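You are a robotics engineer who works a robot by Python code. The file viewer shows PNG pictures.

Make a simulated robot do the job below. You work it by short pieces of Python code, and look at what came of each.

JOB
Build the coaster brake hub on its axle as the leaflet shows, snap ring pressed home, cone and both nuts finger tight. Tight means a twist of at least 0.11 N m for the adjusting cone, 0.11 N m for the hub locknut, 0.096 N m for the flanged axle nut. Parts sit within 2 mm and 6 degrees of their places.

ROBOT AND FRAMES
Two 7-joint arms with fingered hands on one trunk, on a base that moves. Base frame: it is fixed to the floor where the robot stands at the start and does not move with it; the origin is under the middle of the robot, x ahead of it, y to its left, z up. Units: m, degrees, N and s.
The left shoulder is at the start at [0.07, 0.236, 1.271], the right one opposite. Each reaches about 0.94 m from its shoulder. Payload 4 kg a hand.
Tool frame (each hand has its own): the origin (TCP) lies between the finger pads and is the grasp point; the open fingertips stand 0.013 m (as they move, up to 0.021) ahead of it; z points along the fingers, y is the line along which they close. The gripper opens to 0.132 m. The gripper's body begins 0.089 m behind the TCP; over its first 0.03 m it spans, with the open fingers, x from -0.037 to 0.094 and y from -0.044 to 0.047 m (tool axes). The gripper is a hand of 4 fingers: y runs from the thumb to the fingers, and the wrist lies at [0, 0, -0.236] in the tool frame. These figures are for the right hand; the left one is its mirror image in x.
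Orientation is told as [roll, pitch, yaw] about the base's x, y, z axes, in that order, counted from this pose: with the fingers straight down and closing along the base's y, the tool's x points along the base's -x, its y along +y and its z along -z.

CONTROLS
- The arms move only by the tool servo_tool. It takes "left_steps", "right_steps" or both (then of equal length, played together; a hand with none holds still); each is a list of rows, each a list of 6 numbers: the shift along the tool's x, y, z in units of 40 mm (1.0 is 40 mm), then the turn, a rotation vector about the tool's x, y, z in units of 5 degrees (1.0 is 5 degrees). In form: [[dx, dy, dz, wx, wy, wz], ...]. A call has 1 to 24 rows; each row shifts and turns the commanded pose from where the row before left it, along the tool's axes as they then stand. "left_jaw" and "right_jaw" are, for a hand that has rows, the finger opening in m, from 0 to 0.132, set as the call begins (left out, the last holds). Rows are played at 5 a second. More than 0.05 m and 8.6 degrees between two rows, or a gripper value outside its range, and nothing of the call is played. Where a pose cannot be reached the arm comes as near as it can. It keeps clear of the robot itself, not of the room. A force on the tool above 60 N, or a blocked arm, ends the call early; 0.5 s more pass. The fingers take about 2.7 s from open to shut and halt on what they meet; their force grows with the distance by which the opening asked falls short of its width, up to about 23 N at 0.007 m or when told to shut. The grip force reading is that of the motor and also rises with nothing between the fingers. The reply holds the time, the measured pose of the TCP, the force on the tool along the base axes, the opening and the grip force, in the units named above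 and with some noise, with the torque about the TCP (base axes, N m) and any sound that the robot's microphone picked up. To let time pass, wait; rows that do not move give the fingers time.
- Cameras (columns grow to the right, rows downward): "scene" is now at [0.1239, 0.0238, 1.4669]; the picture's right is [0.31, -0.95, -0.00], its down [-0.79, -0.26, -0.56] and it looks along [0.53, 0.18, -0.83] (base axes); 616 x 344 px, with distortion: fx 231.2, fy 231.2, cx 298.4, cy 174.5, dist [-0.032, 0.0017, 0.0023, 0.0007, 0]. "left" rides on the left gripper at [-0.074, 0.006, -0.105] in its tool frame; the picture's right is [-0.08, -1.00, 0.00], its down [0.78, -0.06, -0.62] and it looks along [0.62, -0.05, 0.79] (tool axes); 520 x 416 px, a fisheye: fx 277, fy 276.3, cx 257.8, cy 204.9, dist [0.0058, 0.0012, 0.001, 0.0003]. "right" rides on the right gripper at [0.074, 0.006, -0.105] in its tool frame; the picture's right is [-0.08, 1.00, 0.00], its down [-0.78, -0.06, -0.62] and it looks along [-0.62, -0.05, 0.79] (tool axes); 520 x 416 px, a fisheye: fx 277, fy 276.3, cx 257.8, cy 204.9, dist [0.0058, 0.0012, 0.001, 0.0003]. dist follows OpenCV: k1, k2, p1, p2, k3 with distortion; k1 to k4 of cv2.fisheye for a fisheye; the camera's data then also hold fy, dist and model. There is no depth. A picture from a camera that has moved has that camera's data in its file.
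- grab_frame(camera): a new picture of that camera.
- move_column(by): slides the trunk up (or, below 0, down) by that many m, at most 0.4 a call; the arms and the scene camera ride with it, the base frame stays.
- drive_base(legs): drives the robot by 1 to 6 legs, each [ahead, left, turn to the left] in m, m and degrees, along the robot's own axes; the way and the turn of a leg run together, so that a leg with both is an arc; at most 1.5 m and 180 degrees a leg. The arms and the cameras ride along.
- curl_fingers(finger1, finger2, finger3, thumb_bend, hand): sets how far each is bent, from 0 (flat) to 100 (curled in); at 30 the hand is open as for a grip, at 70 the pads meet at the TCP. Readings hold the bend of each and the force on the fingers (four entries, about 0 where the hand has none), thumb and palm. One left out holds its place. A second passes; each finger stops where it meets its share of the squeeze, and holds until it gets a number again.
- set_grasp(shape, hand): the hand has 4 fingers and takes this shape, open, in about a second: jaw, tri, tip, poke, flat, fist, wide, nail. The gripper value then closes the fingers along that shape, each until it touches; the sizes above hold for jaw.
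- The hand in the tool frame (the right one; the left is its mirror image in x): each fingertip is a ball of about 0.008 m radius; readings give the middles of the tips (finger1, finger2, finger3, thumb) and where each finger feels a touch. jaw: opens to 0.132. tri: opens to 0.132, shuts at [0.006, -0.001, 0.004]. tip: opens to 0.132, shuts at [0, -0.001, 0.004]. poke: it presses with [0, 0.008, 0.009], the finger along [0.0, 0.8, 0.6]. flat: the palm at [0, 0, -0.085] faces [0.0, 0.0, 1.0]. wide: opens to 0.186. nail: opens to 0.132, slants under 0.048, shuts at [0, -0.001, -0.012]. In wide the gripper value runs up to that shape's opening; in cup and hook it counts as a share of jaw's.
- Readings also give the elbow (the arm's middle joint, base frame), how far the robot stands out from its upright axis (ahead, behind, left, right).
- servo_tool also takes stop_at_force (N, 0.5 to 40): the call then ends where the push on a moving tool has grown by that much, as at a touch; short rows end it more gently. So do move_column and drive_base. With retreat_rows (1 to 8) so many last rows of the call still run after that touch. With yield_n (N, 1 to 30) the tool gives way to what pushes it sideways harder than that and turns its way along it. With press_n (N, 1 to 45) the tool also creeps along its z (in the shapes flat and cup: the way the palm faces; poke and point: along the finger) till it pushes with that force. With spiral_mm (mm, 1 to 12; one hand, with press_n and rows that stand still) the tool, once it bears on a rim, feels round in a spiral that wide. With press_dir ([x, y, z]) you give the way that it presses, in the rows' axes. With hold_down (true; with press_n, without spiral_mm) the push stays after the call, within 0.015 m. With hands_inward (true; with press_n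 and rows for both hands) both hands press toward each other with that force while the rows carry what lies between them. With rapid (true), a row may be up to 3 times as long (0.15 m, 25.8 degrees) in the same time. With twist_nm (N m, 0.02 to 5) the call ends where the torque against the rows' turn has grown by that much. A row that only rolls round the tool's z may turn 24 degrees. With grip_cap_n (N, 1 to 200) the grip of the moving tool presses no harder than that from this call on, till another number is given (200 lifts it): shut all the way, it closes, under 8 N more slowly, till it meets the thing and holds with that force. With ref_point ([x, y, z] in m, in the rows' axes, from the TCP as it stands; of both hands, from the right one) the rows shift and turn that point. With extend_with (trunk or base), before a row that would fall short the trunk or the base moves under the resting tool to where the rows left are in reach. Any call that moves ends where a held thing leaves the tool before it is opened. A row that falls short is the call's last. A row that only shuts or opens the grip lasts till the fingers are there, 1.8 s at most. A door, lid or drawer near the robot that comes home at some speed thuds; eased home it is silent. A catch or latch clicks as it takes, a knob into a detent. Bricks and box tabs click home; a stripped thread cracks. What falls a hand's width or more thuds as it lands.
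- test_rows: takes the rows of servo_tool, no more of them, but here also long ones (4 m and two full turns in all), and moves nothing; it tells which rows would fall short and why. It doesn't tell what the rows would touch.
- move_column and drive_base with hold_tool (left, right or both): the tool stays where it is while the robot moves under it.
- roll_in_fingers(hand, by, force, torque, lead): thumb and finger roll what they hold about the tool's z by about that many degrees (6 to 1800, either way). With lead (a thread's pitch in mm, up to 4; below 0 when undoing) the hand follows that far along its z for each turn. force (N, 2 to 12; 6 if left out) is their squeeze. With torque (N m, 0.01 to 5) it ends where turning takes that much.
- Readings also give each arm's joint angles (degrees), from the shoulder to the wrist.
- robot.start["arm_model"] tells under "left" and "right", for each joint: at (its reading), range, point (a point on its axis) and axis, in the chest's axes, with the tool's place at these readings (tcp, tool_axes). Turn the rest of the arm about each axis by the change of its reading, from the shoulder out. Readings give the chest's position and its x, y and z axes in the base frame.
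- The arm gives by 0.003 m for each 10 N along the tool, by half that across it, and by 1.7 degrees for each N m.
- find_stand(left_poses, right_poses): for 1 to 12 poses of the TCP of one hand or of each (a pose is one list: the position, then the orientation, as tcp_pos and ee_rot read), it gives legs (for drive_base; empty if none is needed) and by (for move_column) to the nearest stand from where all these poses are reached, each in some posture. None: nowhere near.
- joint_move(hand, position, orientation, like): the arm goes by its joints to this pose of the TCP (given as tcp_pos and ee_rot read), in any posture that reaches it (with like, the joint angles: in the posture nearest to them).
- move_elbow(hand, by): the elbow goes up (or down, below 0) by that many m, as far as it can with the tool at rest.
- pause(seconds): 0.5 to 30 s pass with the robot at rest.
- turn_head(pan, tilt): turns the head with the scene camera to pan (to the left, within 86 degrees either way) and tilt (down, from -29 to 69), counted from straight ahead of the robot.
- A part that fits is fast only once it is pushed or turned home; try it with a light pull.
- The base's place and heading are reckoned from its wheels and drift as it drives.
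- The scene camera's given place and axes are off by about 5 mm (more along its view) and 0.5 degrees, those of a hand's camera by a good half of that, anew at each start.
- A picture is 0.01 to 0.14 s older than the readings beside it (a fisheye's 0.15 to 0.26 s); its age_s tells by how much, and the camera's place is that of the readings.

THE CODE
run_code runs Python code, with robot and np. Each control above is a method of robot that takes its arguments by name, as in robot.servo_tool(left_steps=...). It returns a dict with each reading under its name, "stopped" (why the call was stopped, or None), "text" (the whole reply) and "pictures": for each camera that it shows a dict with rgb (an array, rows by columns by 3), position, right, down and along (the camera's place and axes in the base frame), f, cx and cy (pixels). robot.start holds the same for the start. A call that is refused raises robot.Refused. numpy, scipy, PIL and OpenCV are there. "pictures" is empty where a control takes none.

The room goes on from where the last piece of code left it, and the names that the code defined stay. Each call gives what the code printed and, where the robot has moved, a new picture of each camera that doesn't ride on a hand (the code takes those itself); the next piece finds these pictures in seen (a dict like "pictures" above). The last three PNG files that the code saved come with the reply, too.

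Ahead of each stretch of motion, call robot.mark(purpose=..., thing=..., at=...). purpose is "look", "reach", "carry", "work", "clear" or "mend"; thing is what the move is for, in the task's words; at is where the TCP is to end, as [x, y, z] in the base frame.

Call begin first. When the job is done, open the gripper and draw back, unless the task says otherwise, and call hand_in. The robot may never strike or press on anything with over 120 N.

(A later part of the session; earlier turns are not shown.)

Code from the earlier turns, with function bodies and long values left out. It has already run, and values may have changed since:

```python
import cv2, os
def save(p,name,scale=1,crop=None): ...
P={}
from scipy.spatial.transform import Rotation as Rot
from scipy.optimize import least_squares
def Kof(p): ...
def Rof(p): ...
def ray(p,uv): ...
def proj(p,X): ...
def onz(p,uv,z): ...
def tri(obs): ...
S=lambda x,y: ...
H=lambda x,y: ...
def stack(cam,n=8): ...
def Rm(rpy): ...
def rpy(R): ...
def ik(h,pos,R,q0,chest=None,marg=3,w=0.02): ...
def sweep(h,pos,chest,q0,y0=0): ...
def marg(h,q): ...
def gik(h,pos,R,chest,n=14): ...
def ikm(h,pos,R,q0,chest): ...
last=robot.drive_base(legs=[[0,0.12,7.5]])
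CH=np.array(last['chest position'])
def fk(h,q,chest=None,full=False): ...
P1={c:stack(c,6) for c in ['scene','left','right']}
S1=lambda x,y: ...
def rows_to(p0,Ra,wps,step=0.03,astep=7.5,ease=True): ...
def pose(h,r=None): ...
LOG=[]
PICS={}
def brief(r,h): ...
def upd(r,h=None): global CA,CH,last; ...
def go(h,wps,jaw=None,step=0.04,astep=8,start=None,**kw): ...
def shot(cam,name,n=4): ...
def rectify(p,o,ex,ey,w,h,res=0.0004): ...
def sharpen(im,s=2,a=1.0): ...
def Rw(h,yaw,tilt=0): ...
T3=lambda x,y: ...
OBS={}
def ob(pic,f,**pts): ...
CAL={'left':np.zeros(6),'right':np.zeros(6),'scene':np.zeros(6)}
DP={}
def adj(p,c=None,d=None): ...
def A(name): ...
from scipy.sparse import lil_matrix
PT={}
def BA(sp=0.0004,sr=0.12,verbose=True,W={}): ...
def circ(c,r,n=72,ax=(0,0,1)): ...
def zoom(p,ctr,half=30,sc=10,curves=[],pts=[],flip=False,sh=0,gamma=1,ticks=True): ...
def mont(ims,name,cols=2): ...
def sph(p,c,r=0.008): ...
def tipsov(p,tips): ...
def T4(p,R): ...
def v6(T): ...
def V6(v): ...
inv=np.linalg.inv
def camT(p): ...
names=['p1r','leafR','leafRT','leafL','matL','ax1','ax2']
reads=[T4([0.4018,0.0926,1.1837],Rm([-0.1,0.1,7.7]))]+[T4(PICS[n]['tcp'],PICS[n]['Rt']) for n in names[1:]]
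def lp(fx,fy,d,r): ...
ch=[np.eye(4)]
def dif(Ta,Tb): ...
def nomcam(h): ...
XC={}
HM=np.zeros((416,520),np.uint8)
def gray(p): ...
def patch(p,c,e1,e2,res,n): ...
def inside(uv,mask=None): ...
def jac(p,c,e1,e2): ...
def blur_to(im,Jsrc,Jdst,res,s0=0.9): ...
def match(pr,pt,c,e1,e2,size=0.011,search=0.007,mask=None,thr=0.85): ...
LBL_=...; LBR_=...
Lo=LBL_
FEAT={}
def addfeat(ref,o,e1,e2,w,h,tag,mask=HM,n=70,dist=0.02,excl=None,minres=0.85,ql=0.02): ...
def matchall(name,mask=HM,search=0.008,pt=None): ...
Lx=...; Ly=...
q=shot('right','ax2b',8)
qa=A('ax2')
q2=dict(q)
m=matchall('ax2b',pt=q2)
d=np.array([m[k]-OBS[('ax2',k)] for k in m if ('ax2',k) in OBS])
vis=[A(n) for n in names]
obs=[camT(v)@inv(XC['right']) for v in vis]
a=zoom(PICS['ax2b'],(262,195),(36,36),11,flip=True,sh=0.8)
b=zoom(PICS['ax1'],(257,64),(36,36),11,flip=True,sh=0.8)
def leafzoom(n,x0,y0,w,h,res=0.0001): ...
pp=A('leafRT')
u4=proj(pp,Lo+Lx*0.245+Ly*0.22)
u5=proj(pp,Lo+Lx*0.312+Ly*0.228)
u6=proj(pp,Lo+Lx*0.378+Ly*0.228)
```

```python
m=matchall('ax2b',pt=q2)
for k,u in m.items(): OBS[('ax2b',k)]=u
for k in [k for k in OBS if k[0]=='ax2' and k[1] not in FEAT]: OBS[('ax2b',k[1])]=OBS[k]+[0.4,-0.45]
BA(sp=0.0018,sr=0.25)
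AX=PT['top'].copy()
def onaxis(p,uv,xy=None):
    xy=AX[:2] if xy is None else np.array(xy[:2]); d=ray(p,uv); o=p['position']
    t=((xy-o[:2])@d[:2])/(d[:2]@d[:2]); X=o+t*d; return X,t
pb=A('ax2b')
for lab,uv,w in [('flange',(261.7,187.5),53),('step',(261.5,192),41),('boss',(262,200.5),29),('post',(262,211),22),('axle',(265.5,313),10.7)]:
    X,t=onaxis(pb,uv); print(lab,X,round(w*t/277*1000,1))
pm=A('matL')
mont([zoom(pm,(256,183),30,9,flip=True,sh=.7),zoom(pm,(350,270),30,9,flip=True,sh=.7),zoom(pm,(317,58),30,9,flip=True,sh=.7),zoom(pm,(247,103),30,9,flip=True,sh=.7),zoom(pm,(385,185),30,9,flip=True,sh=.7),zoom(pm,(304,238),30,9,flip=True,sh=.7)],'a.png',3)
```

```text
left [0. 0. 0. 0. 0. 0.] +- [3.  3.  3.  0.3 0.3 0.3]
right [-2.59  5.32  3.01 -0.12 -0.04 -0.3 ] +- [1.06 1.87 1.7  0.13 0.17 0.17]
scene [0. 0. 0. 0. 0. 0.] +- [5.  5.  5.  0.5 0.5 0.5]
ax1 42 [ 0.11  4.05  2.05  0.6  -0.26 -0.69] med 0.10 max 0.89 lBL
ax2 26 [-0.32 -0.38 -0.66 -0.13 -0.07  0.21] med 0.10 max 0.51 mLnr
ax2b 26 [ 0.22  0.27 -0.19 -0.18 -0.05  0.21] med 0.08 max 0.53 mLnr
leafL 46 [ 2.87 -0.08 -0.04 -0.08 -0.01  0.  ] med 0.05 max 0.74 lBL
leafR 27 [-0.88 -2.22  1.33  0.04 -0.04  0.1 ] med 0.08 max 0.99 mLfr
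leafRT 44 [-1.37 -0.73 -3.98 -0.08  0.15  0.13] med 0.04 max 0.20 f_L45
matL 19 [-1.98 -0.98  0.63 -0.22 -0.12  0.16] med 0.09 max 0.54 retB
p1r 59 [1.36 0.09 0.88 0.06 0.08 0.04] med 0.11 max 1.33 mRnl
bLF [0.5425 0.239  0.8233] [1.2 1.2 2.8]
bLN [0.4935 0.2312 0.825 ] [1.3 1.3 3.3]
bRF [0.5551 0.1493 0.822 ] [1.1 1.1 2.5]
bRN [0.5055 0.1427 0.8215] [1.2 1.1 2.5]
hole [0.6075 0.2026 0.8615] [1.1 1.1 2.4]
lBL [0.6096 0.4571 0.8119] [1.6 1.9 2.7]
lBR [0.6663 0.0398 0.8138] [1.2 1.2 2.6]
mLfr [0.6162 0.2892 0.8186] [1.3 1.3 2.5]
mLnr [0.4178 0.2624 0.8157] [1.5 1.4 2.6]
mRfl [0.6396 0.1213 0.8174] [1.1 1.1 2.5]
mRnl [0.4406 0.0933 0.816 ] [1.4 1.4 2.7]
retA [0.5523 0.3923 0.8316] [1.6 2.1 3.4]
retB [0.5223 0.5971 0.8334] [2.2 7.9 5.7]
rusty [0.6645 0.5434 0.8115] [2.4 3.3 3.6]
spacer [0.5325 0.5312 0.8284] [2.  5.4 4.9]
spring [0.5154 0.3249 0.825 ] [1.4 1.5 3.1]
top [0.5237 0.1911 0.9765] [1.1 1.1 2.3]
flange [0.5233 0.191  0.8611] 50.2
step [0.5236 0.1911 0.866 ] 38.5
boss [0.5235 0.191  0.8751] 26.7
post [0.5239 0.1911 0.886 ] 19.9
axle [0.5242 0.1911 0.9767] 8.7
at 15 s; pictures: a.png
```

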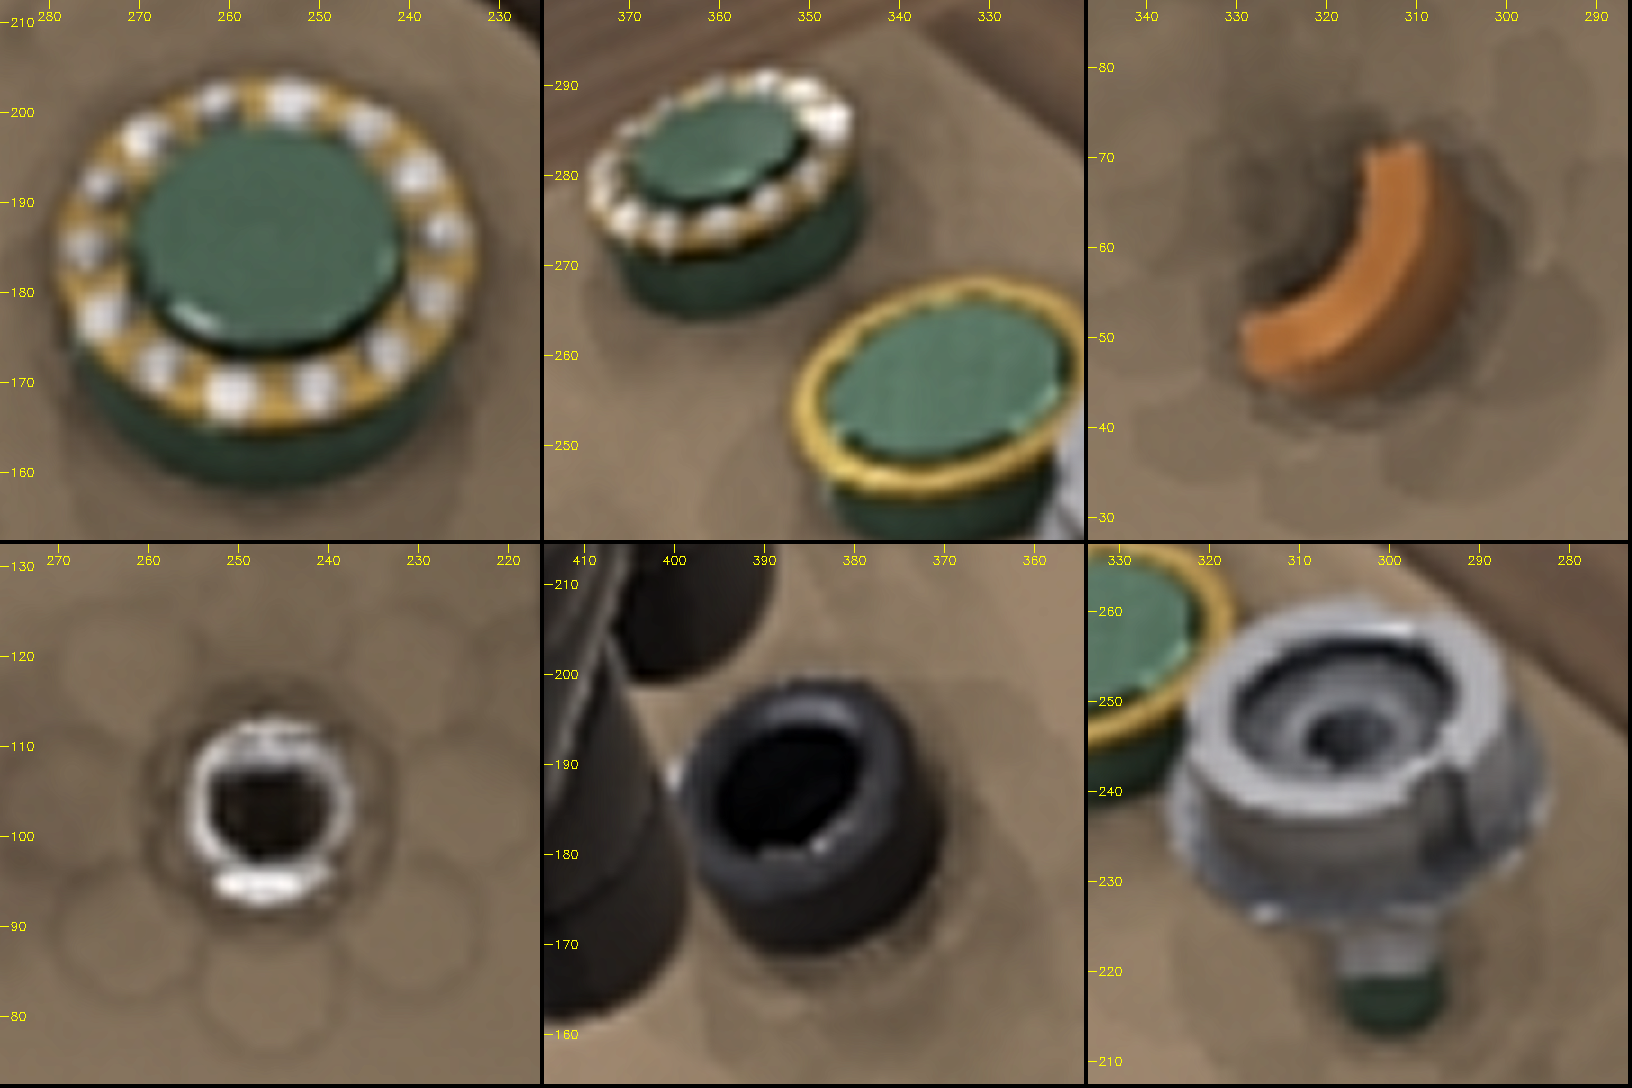

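```python
ql0=np.array(last['left_joint angles'])
for p,R in [((0.46,0.53,1.02),Rw('left',150,8)),((0.42,0.52,1.05),Rw('left',150,0))]:
    qt,e=ikm('left',np.array(p),R,np.array([110,35,-125,105,-55,20,90.]),CH); print(qt.round(),e,rpy(R))
    for s in np.linspace(0,1,9):
        a,Rr,pts=fk('left',ql0+(qt-ql0)*s,full=True); print(s,a.round(2),Rr[:,2].round(2),pts[3].round(2))
for yaw in [0,45,90,135,180,225]:
    for p,t in [((0.522,0.597,0.83),28),((0.524,0.191,0.87),28),((0.524,0.191,1.0),28)]:
        best=min([ikm('left',np.array(p),Rw('left',yaw,t),np.array([110,25,-125,100,-55,20,q7]),CH) for q7 in (-100,100)],key=lambda s:s[1])
        print(yaw,p,best[0].round(),round(best[1],1))
```

```text
[ 128.   59. -130.  110.  -70.   13.   18.] 0.007195007796658492 [  0.    8.  157.7]
0.0 [0.36 0.43 1.14] [ 0. -0. -1.] [0.11 0.59 1.52]
0.125 [0.36 0.53 1.16] [ 0.15 -0.07 -0.99] [0.03 0.63 1.5 ]
0.25 [0.35 0.58 1.15] [ 0.27 -0.17 -0.95] [-0.03  0.66  1.44]
0.375 [0.35 0.6  1.11] [ 0.34 -0.29 -0.89] [-0.05  0.69  1.37]
0.5 [0.37 0.57 1.06] [ 0.34 -0.41 -0.84] [-0.03  0.71  1.31]
0.625 [0.4  0.52 1.03] [ 0.29 -0.48 -0.83] [0.02 0.71 1.27]
0.75 [0.42 0.48 1.01] [ 0.2  -0.46 -0.86] [0.09 0.71 1.27]
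0.875 [0.44 0.48 1.  ] [ 0.14 -0.32 -0.94] [0.14 0.69 1.31]
1.0 [0.46 0.53 1.02] [ 0.13 -0.05 -0.99] [0.17 0.67 1.38]
[ 136.   53. -135.  113.  -74.   21.   22.] 0.01337564988274223 [  0.    0.  157.7]
0.0 [0.36 0.43 1.14] [ 0. -0. -1.] [0.11 0.59 1.52]
0.125 [0.35 0.53 1.16] [ 0.14 -0.08 -0.99] [0.02 0.63 1.49]
0.25 [0.34 0.57 1.14] [ 0.25 -0.21 -0.95] [-0.03  0.67  1.43]
0.375 [0.34 0.57 1.1 ] [ 0.3  -0.37 -0.88] [-0.05  0.69  1.36]
0.5 [0.36 0.53 1.07] [ 0.27 -0.5  -0.82] [-0.02  0.71  1.3 ]
0.625 [0.38 0.48 1.04] [ 0.18 -0.56 -0.81] [0.04 0.71 1.27]
0.75 [0.4  0.44 1.03] [ 0.07 -0.5  -0.86] [0.11 0.7  1.28]
0.875 [0.41 0.45 1.02] [ 0.   -0.3  -0.95] [0.16 0.68 1.34]
1.0 [0.42 0.52 1.05] [ 0. -0. -1.] [0.17 0.65 1.42]
0 (0.522, 0.597, 0.83) [  84.   16. -147.   27.  -78.   52. -170.] 25.9
0 (0.524, 0.191, 0.87) [  92.  -18. -147.   40.  -65.   68. -122.] 2.5
0 (0.524, 0.191, 1.0) [ 111.  -15. -146.   54.  -61.   77. -116.] 0.3
45 (0.522, 0.597, 0.83) [  85.   25. -147.   29.  -62.   69. -122.] 12.8
45 (0.524, 0.191, 0.87) [  92.   10. -119.   68.  -55.   39.  -71.] 0.0
45 (0.524, 0.191, 1.0) [ 108.   13. -120.   77.  -55.   49.  -63.] 0.0
90 (0.522, 0.597, 0.83) [  85.   48. -117.   54.  -55.   42.  -76.] 0.0
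90 (0.524, 0.191, 0.87) [  86.   28. -107.   93.  -46.    8.  -24.] 0.0
90 (0.524, 0.191, 1.0) [ 105.   30. -110.  101.  -48.   18.  -13.] 0.0
135 (0.522, 0.597, 0.83) [ 75.  67. -99.  85. -42.  10. -27.] 0.0
135 (0.524, 0.191, 0.87) [  85.   28. -107.  107.  -47.  -23.   26.] 0.0
135 (0.524, 0.191, 1.0) [ 109.   27. -111.  115.  -51.   -9.   42.] 0.0
180 (0.522, 0.597, 0.83) [ 71.  68. -96.  99. -42. -23.  22.] 0.0
180 (0.524, 0.191, 0.87) [  99.    4. -122.  104.  -62.  -26.   98.] 0.0
180 (0.524, 0.191, 1.0) [ 121.    4. -121.  112.  -60.   -9.  105.] 0.0
225 (0.522, 0.597, 0.83) [  89.   49. -118.   94.  -61.  -30.   90.] 0.0
225 (0.524, 0.191, 0.87) [ 101.  -15. -128.   83.  -73.   -2.  143.] 0.0
225 (0.524, 0.191, 1.0) [ 122.  -14. -125.   93.  -71.   14.  144.] 0.0
at 15 s; pictures: none, as the robot has not moved
```

```python
CMD={'right':None,'left':None}
s=least_squares(lambda x:np.concatenate([dif(o,reads[0]@V6(x)@c)*[1,1,1,5,5,5] for o,c in zip(reads,ch)]),np.zeros(6))
CMD['right']=reads[0]@V6(s.x)@ch[-1]
def cur(h):
    return (CMD[h][:3,3].copy(),CMD[h][:3,:3].copy()) if CMD[h] is not None else pose(h)
def go(h,wps,jaw=None,step=0.04,astep=8,rest=0,**kw):
    p0,Ra=cur(h)
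    rows=rows_to(p0,Ra,wps,step,astep)+[[0.]*6]*rest
    r=None
    while rows:
        part,rows=rows[:24],rows[24:]
        a={h+'_steps':part}
        if jaw is not None: a[h+'_jaw']=float(jaw)
        r=upd(robot.servo_tool(**a,**kw),h)
        if r['stopped']: break
    if r['stopped'] or any(k in kw for k in ('press_n','yield_n')): CMD[h]=None
    else:
        CMD[h]=T4(*wps[-1][:2]) if wps else T4(p0,Ra); print('   read-cmd',dif(T4(*pose(h)),CMD[h]).round(1))
    return r
def shot(cam,name,n=6):
    p=stack(cam,n); p['cam']=cam; gray(p)
    if cam!='scene':
        p['tcp'],p['Rt']=pose(cam); p['tips']=np.array(last[cam+'_fingertips']); p['open']=last[cam+'_opening']; p['cmd']=None if CMD[cam] is None else CMD[cam].copy(); p['q']=last[cam+'_joint angles']; p['shape']=last[cam+'_shape']
    PICS[name]=p; return p
p=np.array([0.46,0.53,1.02]); R=Rw('left',150,8)
robot.mark(purpose='reach',thing='first large ball retainer',at=[0.522,0.597,0.83])
upd(robot.set_grasp(shape='tip',hand='left'),'left'); print(last['left_fingertips'])
upd(robot.joint_move(hand='left',position=list(map(float,p)),orientation=list(map(float,rpy(R))),like=[125,55,-127,110,-66,13,20]),'left')
CMD['left']=T4(p,R)
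upd(robot.pause(seconds=0.5),'left'); print(last['left_joint angles'],dif(T4(*pose('left')),CMD['left']))
q=shot('left','l1'); save(q,'l.png',3)
```

```text
t=16.4 left pos=[0.3651, 0.4345, 1.1427] rot=[-0.1, 0.0, 7.7] F=[0.7, -0.6, 0.1] M=[0.01, 0.03, -0.01] open=0.1318 grip=0.0 ff=[0.0, 0.0, 0.1, 0.1, 0.1, 0.0] 
[[-0.0231, 0.0999, -0.0101], [0.0, 0.0739, 0.0055], [0.0231, 0.0999, -0.0092], [-0.001, -0.076, 0.0028]]
t=22.8 left pos=[0.4606, 0.5296, 1.0204] rot=[0.1, 7.9, 157.7] F=[0.1, -0.3, 0.4] M=[0.02, 0.01, -0.04] open=0.1318 grip=0.1 ff=[0.0, 0.0, 0.0, 0.1, 0.0, 0.0] 
t=23.3 left pos=[0.4607, 0.5296, 1.0204] rot=[0.2, 7.9, 157.7] F=[-0.1, -0.3, 0.7] M=[-0.01, 0.01, 0.0] open=0.1318 grip=0.0 ff=[0.1, 0.0, 0.2, 0.0, 0.0, 0.0] 
[123.8, 60.1, -123.8, 109.7, -73.1, 11.6, 17.7] [ 0.7    -0.4     0.4    -0.1453  0.1677 -0.0277]
at 23 s; pictures: scene, l.png
```

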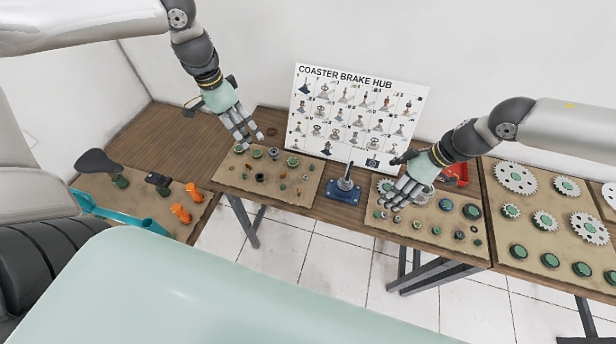

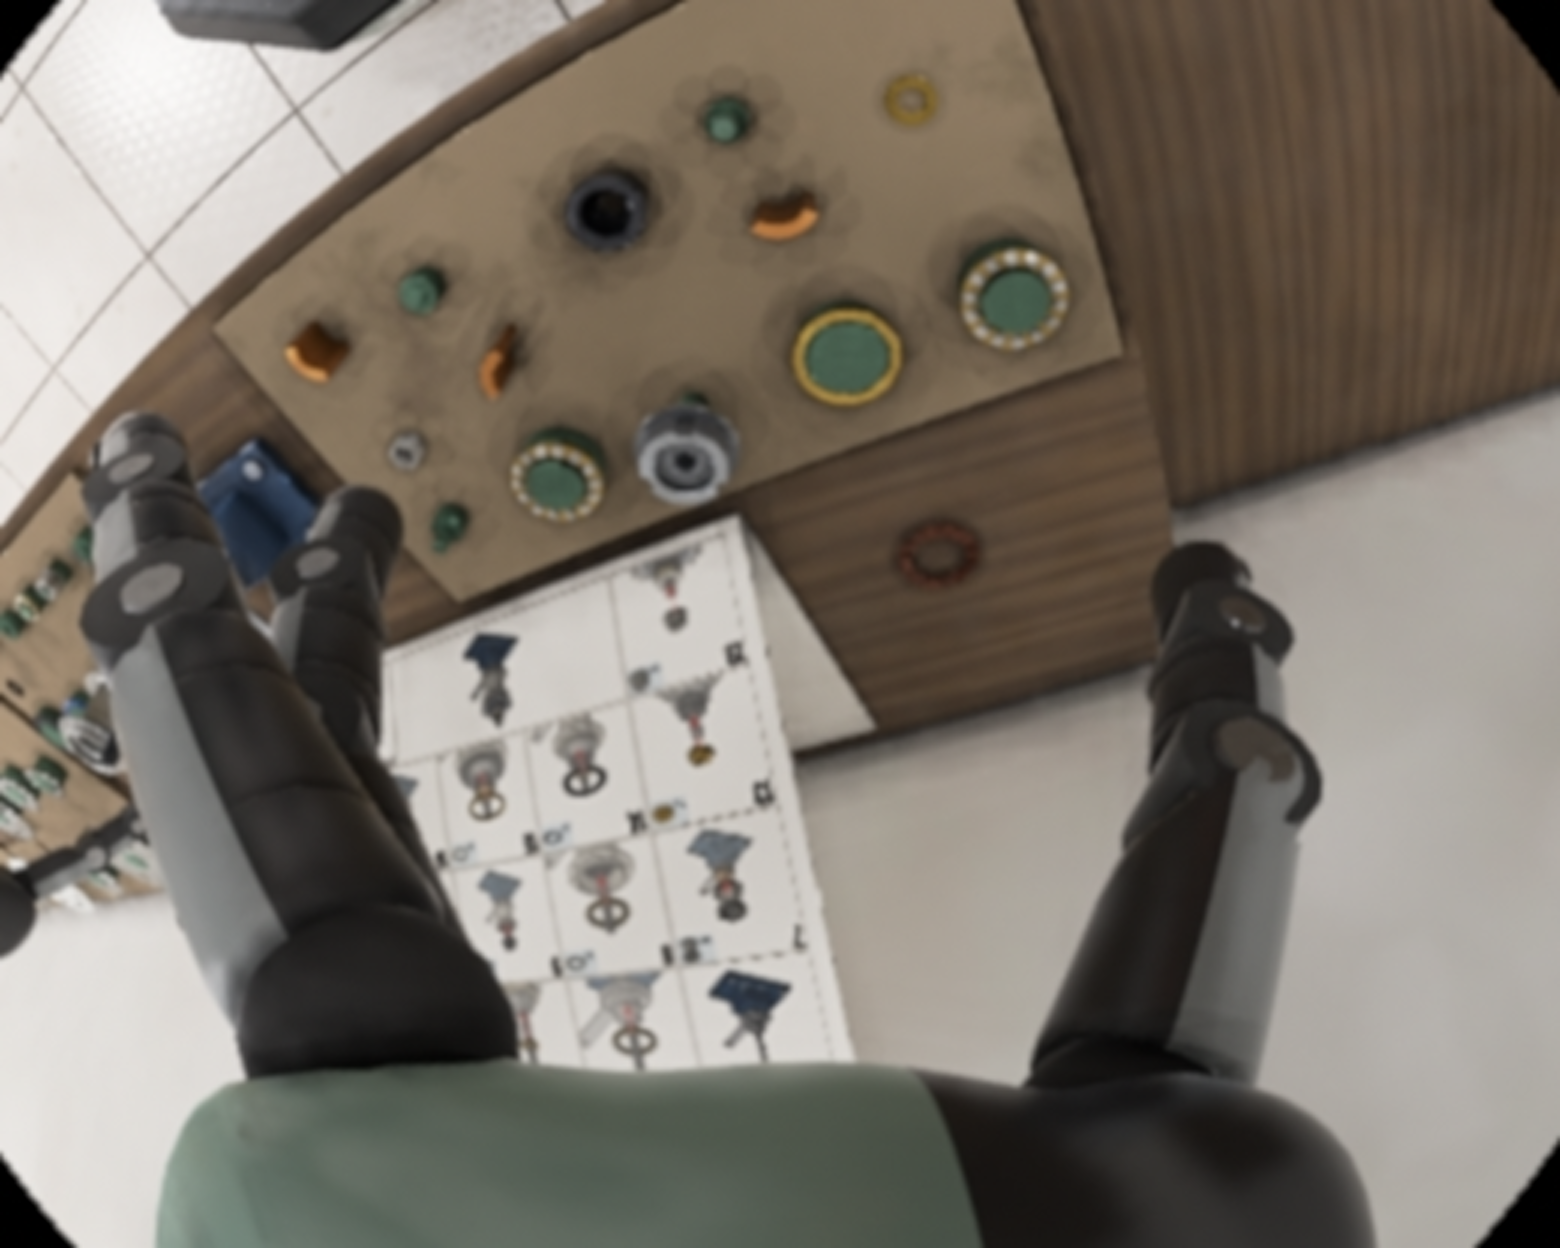

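```python
XC['left']=nomcam('left')
XC['left'][:3,:3]=Rot.from_matrix([PICS['l1']['Rt'].T@Rof(PICS['l1']),Rm([0,0,.1]).T@Rof(P['left']),Rm([-0.2,0.1,7.7]).T@Rof(P1['left'])]).mean().as_matrix()
def setcam(p,T):
    C=T@XC[p['cam']]; p['position']=C[:3,3].copy(); p['right'],p['down'],p['along']=C[:3,:3].T.copy(); p['T']=T
def meanT(Ts,w):
    w=np.array(w,float)/sum(w); return T4(sum(a*T[:3,3] for a,T in zip(w,Ts)),Rot.from_matrix([T[:3,:3] for T in Ts]).mean(w).as_matrix())
def fuse(p):
    if 'Tcam' not in p: p['Tcam']=camT(p)@inv(XC[p['cam']])
    Ts=[T4(p['tcp'],p['Rt']),p['Tcam']]; w=[1,0.4]
    if p.get('cmd') is not None: Ts.append(p['cmd']); w.append(2)
    setcam(p,meanT(Ts,w)); p['sig']=(0.6,0.12) if p.get('cmd') is not None else (1.0,0.2)
PICS['p1r']['tcp'],PICS['p1r']['Rt']=reads[0][:3,3],reads[0][:3,:3]
for n,c in zip(names+['ax2b'],ch+[ch[-1]]):
    PICS[n]['cmd']=reads[0]@V6(s.x)@c; fuse(PICS[n])
    if n!='ax2b': PICS[n]['sig']=(2.5,0.35) if n!='p1r' else (1.2,0.2)
fuse(PICS['l1'])
_shot=shot
def shot(cam,name,n=6):
    p=_shot(cam,name,n)
    if cam!='scene': fuse(p)
    return p
ob('l1',T3,mLnr=(214,326),mLfr=(458,601),lBL=(738,513),bLN=(252,468),retA=(556,484),spacer=(848,358),retB=(1016,300),rusty=(938,553),spring=(406,452),washer=(911,99))
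ob('ax1',T3,washer=(1116,875))
from scipy.optimize._numdiff import approx_derivative,group_columns
import scipy.sparse as sps
EXTRA=[]
def BA(verbose=True,show=None):
    names=sorted({k[1] for k in OBS}); cnt={}
    for k in OBS: cnt[k[1]]=cnt.get(k[1],0)+1
    names=[n for n in names if cnt[n]>1]
    pics=[p for p in PICS if any((p,n) in OBS for n in names)]; cams=['left','right','scene']
    X0=[PT[n] if n in PT else tri([(A(p),OBS[(p,n)]) for p in pics if (p,n) in OBS])[0] for n in names]
    idx={p:[i for i,n in enumerate(names) if (p,n) in OBS] for p in pics}
    uv={p:np.array([OBS[(p,names[i])] for i in idx[p]]) for p in pics}
    sg={p:np.array([0.2 if names[i].startswith('f_') else 0.45 for i in idx[p]])[:,None] for p in pics}
    sc=np.r_[[1e-3]*3,[np.pi/180]*3]; n0=18+6*len(pics)
    x0=np.r_[np.concatenate([CAL[c]/sc for c in cams]),np.concatenate([DP.get(p,np.zeros(6))/sc for p in pics]),np.ravel(X0)*1000]
    ps=np.concatenate([np.repeat(PICS[p].get('sig',(1.5,0.2)),3) for p in pics])
    pl=[(i,FEAT[n]['c'],np.cross(FEAT[n]['e1'],FEAT[n]['e2'])) for i,n in enumerate(names) if n in FEAT]
    pi_=np.array([a[0] for a in pl]); pc_=np.array([a[1] for a in pl]); pn_=np.array([a[2] for a in pl])
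    zi=[(names.index(n),z,s_) for n,z,s_ in EXTRA if n in names]
    def f(x):
        X=x[n0:].reshape(-1,3)/1000; r=[]
        for j,p in enumerate(pics):
            ci=cams.index(PICS[p]['cam']); q=adj(PICS[p],x[6*ci:6*ci+6]*sc,x[18+6*j:24+6*j]*sc)
            e=((proj(q,X[idx[p]])-uv[p])/sg[p]).ravel(); r.append(np.sign(e)*np.sqrt(8*(np.sqrt(1+e*e/4)-1)))
        r.append(x[:18]/np.r_[[3.5]*3,[.35]*3,[3.5]*3,[.35]*3,[5]*3,[.5]*3]); r.append(x[18:n0]/ps)
        r.append(((X[pi_]-pc_)*pn_).sum(1)/0.05); r.append(np.array([(X[i,2]-z)/s_ for i,z,s_ in zi]))
        return np.concatenate(r)
    m=len(f(x0)); Sp=lil_matrix((m,len(x0)),dtype=int); k=0
    for j,p in enumerate(pics):
        ci=cams.index(PICS[p]['cam'])
        for i in idx[p]:
            Sp[k:k+2,6*ci:6*ci+6]=1; Sp[k:k+2,18+6*j:24+6*j]=1; Sp[k:k+2,n0+3*i:n0+3*i+3]=1; k+=2
    for i in range(n0): Sp[k+i,i]=1
    k+=n0
    for i in list(pi_)+[a[0] for a in zi]: Sp[k,n0+3*i:n0+3*i+3]=1; k+=1
    g=group_columns(Sp); x=x0.copy()
    for it in range(12):
        J=approx_derivative(f,x,method='2-point',abs_step=1e-4,sparsity=(Sp,g)); N=(J.T@J).toarray()+1e-6*np.eye(len(x))
        dx=np.linalg.solve(N,-(J.T@f(x))); x+=dx
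        if np.abs(dx).max()<0.02: break
    sd=np.sqrt(np.diag(np.linalg.inv(N)))
    for i,c in enumerate(cams):
        CAL[c]=x[6*i:6*i+6]*sc
        if c!='scene': print(c,x[6*i:6*i+6].round(2),'+-',sd[6*i:6*i+6].round(2))
    for i,n in enumerate(names): PT[n]=x[n0+3*i:n0+3*i+3]/1000
    for j,p in enumerate(pics):
        DP[p]=x[18+6*j:24+6*j]*sc
        e=np.linalg.norm(proj(A(p),np.array([PT[names[i]] for i in idx[p]]))-uv[p],axis=1)
        if verbose and (show is None or p in show): print(p,len(e),x[18+6*j:24+6*j].round(2),'med %.2f max %.2f'%(np.median(e),e.max()),names[idx[p][int(e.argmax())]])
    if verbose:
        for i,n in enumerate(names):
            if not n.startswith('f_') and (show is None or n in show): print(n,PT[n],sd[n0+3*i:n0+3*i+3].round(1))
def addmatch(name,search=0.006,mask=None):
    for k in [k for k in OBS if k[0]==name and k[1] in FEAT and FEAT[k[1]]['ref']!=name]: del OBS[k]
    m=matchall(name,mask,search)
    for k,u in m.items(): OBS[(name,k)]=u
    return len(m)
BA(False); print(addmatch('l1')); BA()
pl_=A('l1')
mont([zoom(pl_,proj(pl_,PT[k]),26,12,[circ(PT[k]+[0,0,-0.003],0.020)],flip=True,sh=1) for k in ('retA','retB')],'a.png')
```

```text
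left [-0.49  1.84 -6.05 -0.32 -0.09 -0.25] +- [2.14 2.36 2.05 0.26 0.24 0.21]
right [-2.06  3.22  5.04 -0.08 -0.11 -0.17] +- [0.99 1.87 1.57 0.12 0.16 0.15]
19
left [-0.94  2.97 -5.86 -0.07  0.04 -0.22] +- [1.82 2.22 1.89 0.2  0.2  0.18]
right [-1.85  2.9   5.22 -0.07 -0.13 -0.19] +- [0.97 1.84 1.56 0.12 0.16 0.15]
leafR 27 [ 0.23 -1.1  -0.13 -0.05 -0.04  0.08] med 0.07 max 1.11 mLfr
leafRT 44 [-1.97 -3.36 -4.92 -0.1   0.12 -0.01] med 0.05 max 0.16 f_L45
leafL 47 [ 0.3   0.26 -1.44 -0.05 -0.13  0.03] med 0.06 max 0.76 lBL
matL 19 [-0.09 -0.07 -0.95 -0.03 -0.04  0.09] med 0.14 max 0.45 retB
ax1 43 [-0.89  4.51 -0.57  0.63 -0.14 -0.83] med 0.10 max 1.00 retB
ax2 26 [-0.5  -0.73 -0.1   0.   -0.08  0.05] med 0.09 max 0.41 lBL
p1r 59 [0.47 0.46 0.09 0.06 0.1  0.01] med 0.11 max 1.29 mRnl
ax2b 26 [ 0.1  -0.08  0.28 -0.04 -0.06  0.05] med 0.07 max 0.50 top
l1 29 [-0.07 -0.    0.18 -0.01  0.    0.02] med 0.11 max 1.58 f_L25
bLF [0.5416 0.2408 0.8177] [1.1 1.  2.6]
bLN [0.4924 0.2339 0.8159] [1.1 1.  2.4]
bRF [0.554  0.1508 0.8163] [1.  1.  2.3]
bRN [0.5043 0.1445 0.8158] [1.  1.  2.3]
hole [0.6068 0.204  0.8558] [0.9 0.9 2.2]
lBL [0.6097 0.4593 0.8062] [1.4 1.4 2.4]
lBR [0.6651 0.0408 0.8079] [1.2 1.1 2.4]
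mLfr [0.6159 0.291  0.8124] [1.1 1.  2.3]
mLnr [0.4171 0.2647 0.8101] [1.2 1.1 2.3]
mRfl [0.6387 0.1225 0.8116] [1.  1.  2.3]
mRnl [0.4391 0.0951 0.8104] [1.2 1.2 2.5]
retA [0.5517 0.3936 0.8277] [1.2 1.2 2.3]
retB [0.5233 0.6033 0.826 ] [1.7 1.9 2.5]
rusty [0.6664 0.548  0.8034] [1.7 1.8 2.5]
spacer [0.5329 0.5332 0.8236] [1.5 1.6 2.4]
spring [0.515  0.3272 0.819 ] [1.1 1.1 2.3]
top [0.5227 0.1928 0.9712] [0.9 0.9 2.1]
washer [0.4401 0.5829 0.8118] [1.7 1.8 2.6]
at 23 s; pictures: a.png
```

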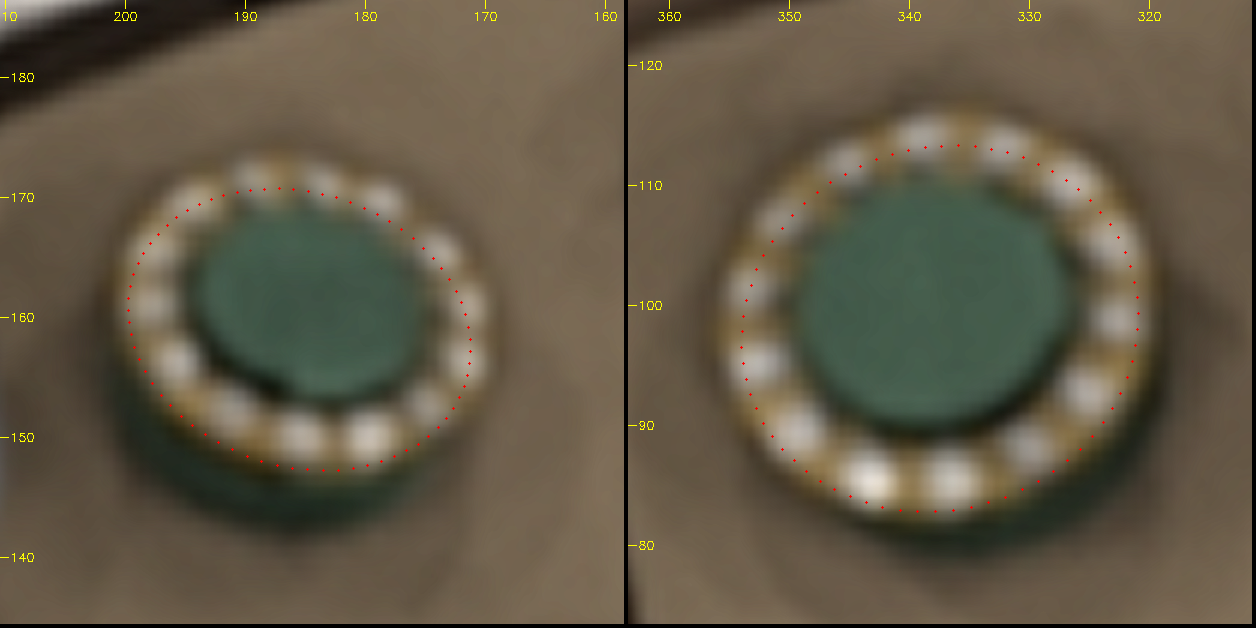

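```python
def tipw(name):
    p=PICS[name]; T=p['T']; return T[:3,3]+p['tips']@T[:3,:3].T
ims=[]
for n,cs in [('ax2b',[(425,170),(110,200)]),('p1l',[(110,165),(405,200)])]:
    if n=='p1l':
        PICS[n]['tcp'],PICS[n]['Rt']=np.array([0.363,0.4343,1.1413]),Rm([-0.2,0.1,7.7]); PICS[n]['tips']=np.array(robot.start['left_fingertips']); fuse(PICS[n])
    pc=adj(PICS[n]); 
    for c in cs: ims.append(zoom(pc,c,(45,60),6,[tipsov(pc,tipw(n))],gamma=0.7))
mont(ims,'a.png',2)
```

```text
at 23 s; pictures: a.png
```

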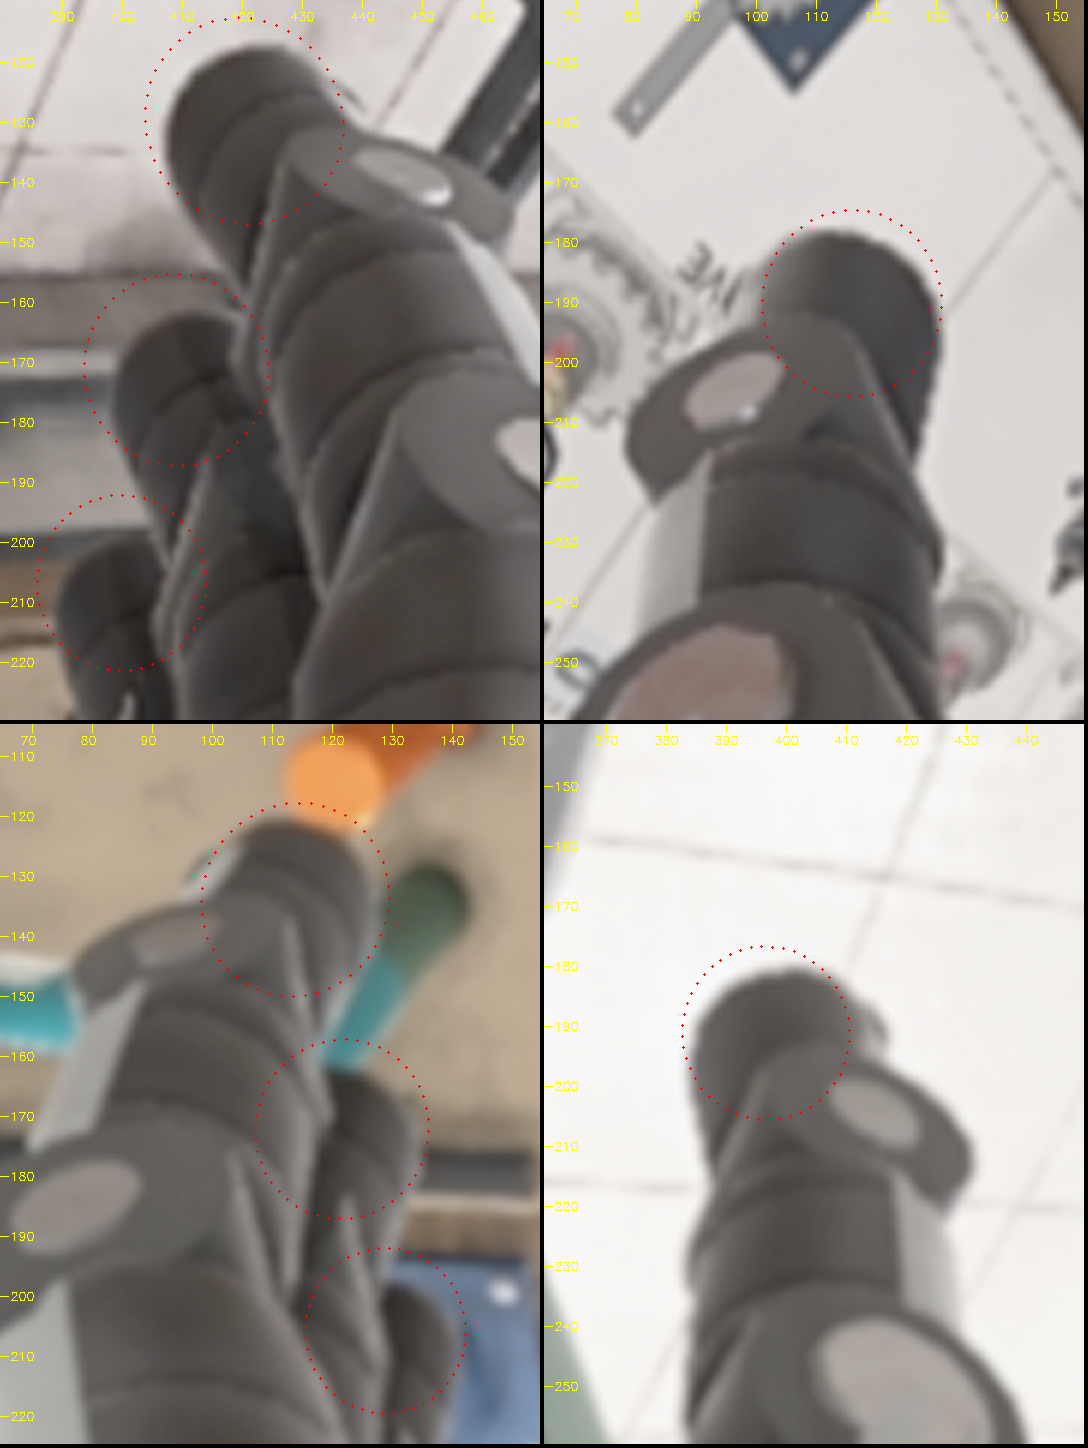

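```python
G=np.array([0,-0.001,0.005])      # middle between the two tips, tool frame
def tcp_for(pt,R,g=G): return np.array(pt)-R@g
Rg=Rw('left',95,28); ctr=PT['retB']+[0,0,-0.002]
pg=tcp_for(ctr,Rg); ph=pg+[0,0.008,0.035]
robot.mark(purpose='reach',thing='first large ball retainer',at=list(map(float,pg)))
go('left',[(ph+[-0.012,0,0.04],Rw('left',108,24)),(ph,Rg,0.02)],jaw=0.062,rest=2)
print(last['left_fingertips'],last['left_joint angles'])
q=shot('left','l2'); save(q,'l.png',3)
```

```text
t=26.0 left pos=[0.5227, 0.6124, 0.8633] rot=[0.2, 27.8, 102.9] F=[0.9, -0.1, 0.4] M=[0.0, 0.01, 0.03] open=0.062 grip=0.2 ff=[0.0, 0.1, 0.1, 0.1, 0.0, 0.0] || left joints allow a turn about the tool's z of: [120.0, -260.0]
   read-cmd [ 0.9 -0.9 -0.1  0.2  0.2  0.1]
[[-0.0229, 0.1003, -0.0097], [-0.0001, 0.0391, 0.0045], [0.0232, 0.1003, -0.0097], [0.0006, -0.0415, 0.0036]] [92.3, 52.4, -124.7, 61.0, -49.9, 42.7, -66.6]
at 26 s; pictures: scene, l.png
```

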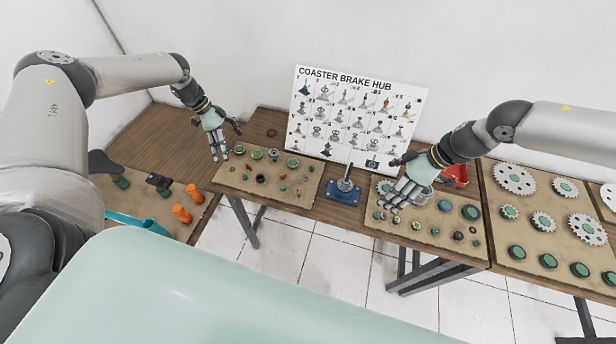

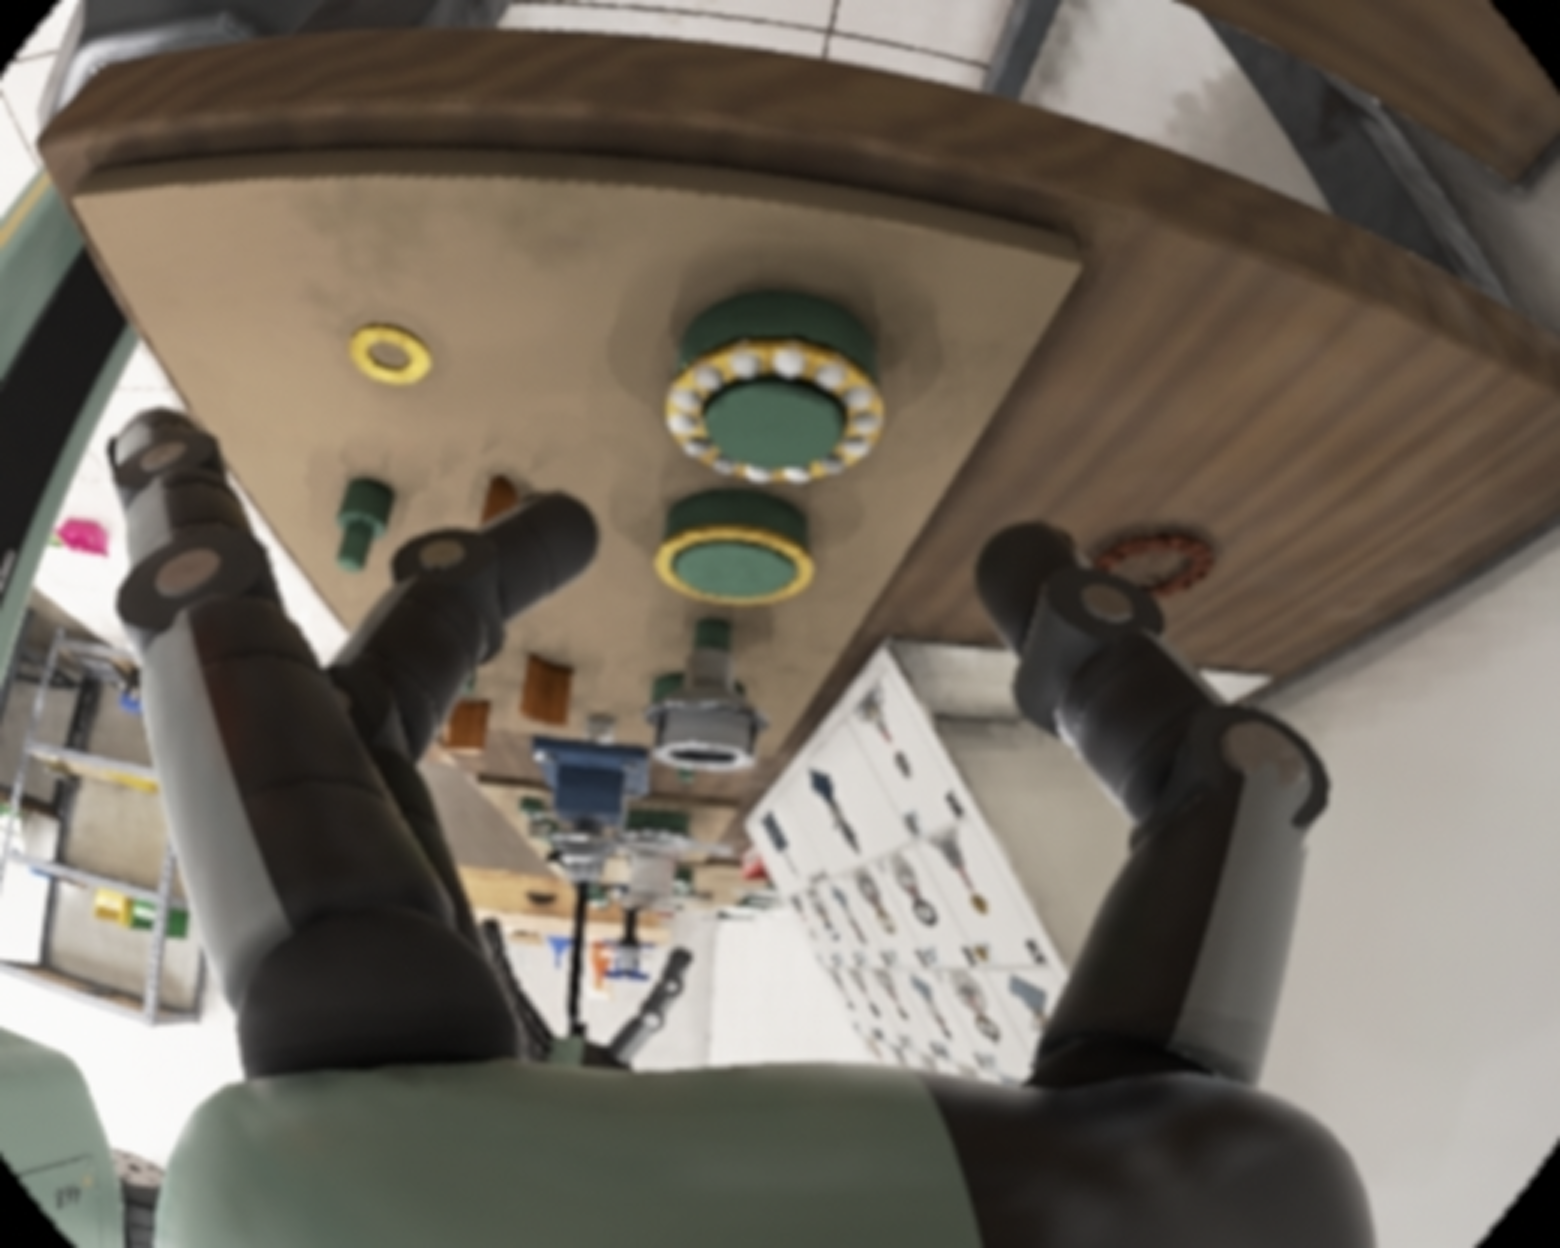

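```python
ob('l2',T3,retB=(775,425),spacer=(735,570),washer=(390,354),rusty=(1155,563),mLfl=(1083,262),lBL=(887,642),lBR=(746,826))
ob('l1',T3,mLfl=(1123,354))
BA(False); print(addmatch('l2')); BA(show=['l1','l2','retB','washer','mLfl','mLfr','top','spacer','spring'])
pc=adj(PICS['l2']); pa=A('l2')
mont([zoom(pc,(185,180),30,10,[tipsov(pc,tipw('l2'))],gamma=0.7),zoom(pc,(342,190),30,10,[tipsov(pc,tipw('l2'))],gamma=0.7),
 zoom(pa,(258,130),(42,40),7,[circ(PT['retB'],0.0135),circ(PT['retB']-[0,0,0.002],0.021),circ(PT['retB']-[0,0,0.0165],0.020)],flip=True,sh=1),zoom(pa,(130,118),30,10,[circ(PT['washer'],0.009),circ(PT['washer'],0.005)],flip=True,sh=1)],'a.png')
```

```text
left [-1.28  2.81 -5.88 -0.08 -0.   -0.26] +- [1.31 1.92 1.68 0.15 0.17 0.15]
right [-1.95  3.26  5.01 -0.05 -0.09 -0.22] +- [0.94 1.72 1.49 0.12 0.14 0.14]
2
left [-1.96  3.05 -6.96 -0.14  0.09 -0.28] +- [1.28 1.91 1.64 0.15 0.16 0.14]
right [-2.05  3.48  4.6  -0.06 -0.06 -0.27] +- [0.94 1.71 1.49 0.12 0.14 0.13]
l1 30 [ 0.05 -0.2  -0.1   0.01  0.03  0.05] med 0.14 max 1.58 f_L25
l2 9 [ 0.04  0.31  0.22 -0.04 -0.01 -0.02] med 0.22 max 0.98 rusty
mLfl [0.5665 0.649  0.81  ] [1.3 1.3 2.1]
mLfr [0.6155 0.2906 0.8135] [0.9 0.8 1.9]
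retB [0.5221 0.6016 0.8283] [1.1 1.2 1.9]
spacer [0.5319 0.5321 0.8253] [1.  1.1 1.9]
spring [0.5146 0.3267 0.82  ] [0.8 0.8 2. ]
top [0.5225 0.1923 0.9721] [0.8 0.7 1.9]
washer [0.4393 0.582  0.8124] [1.2 1.2 2. ]
at 26 s; pictures: a.png
```

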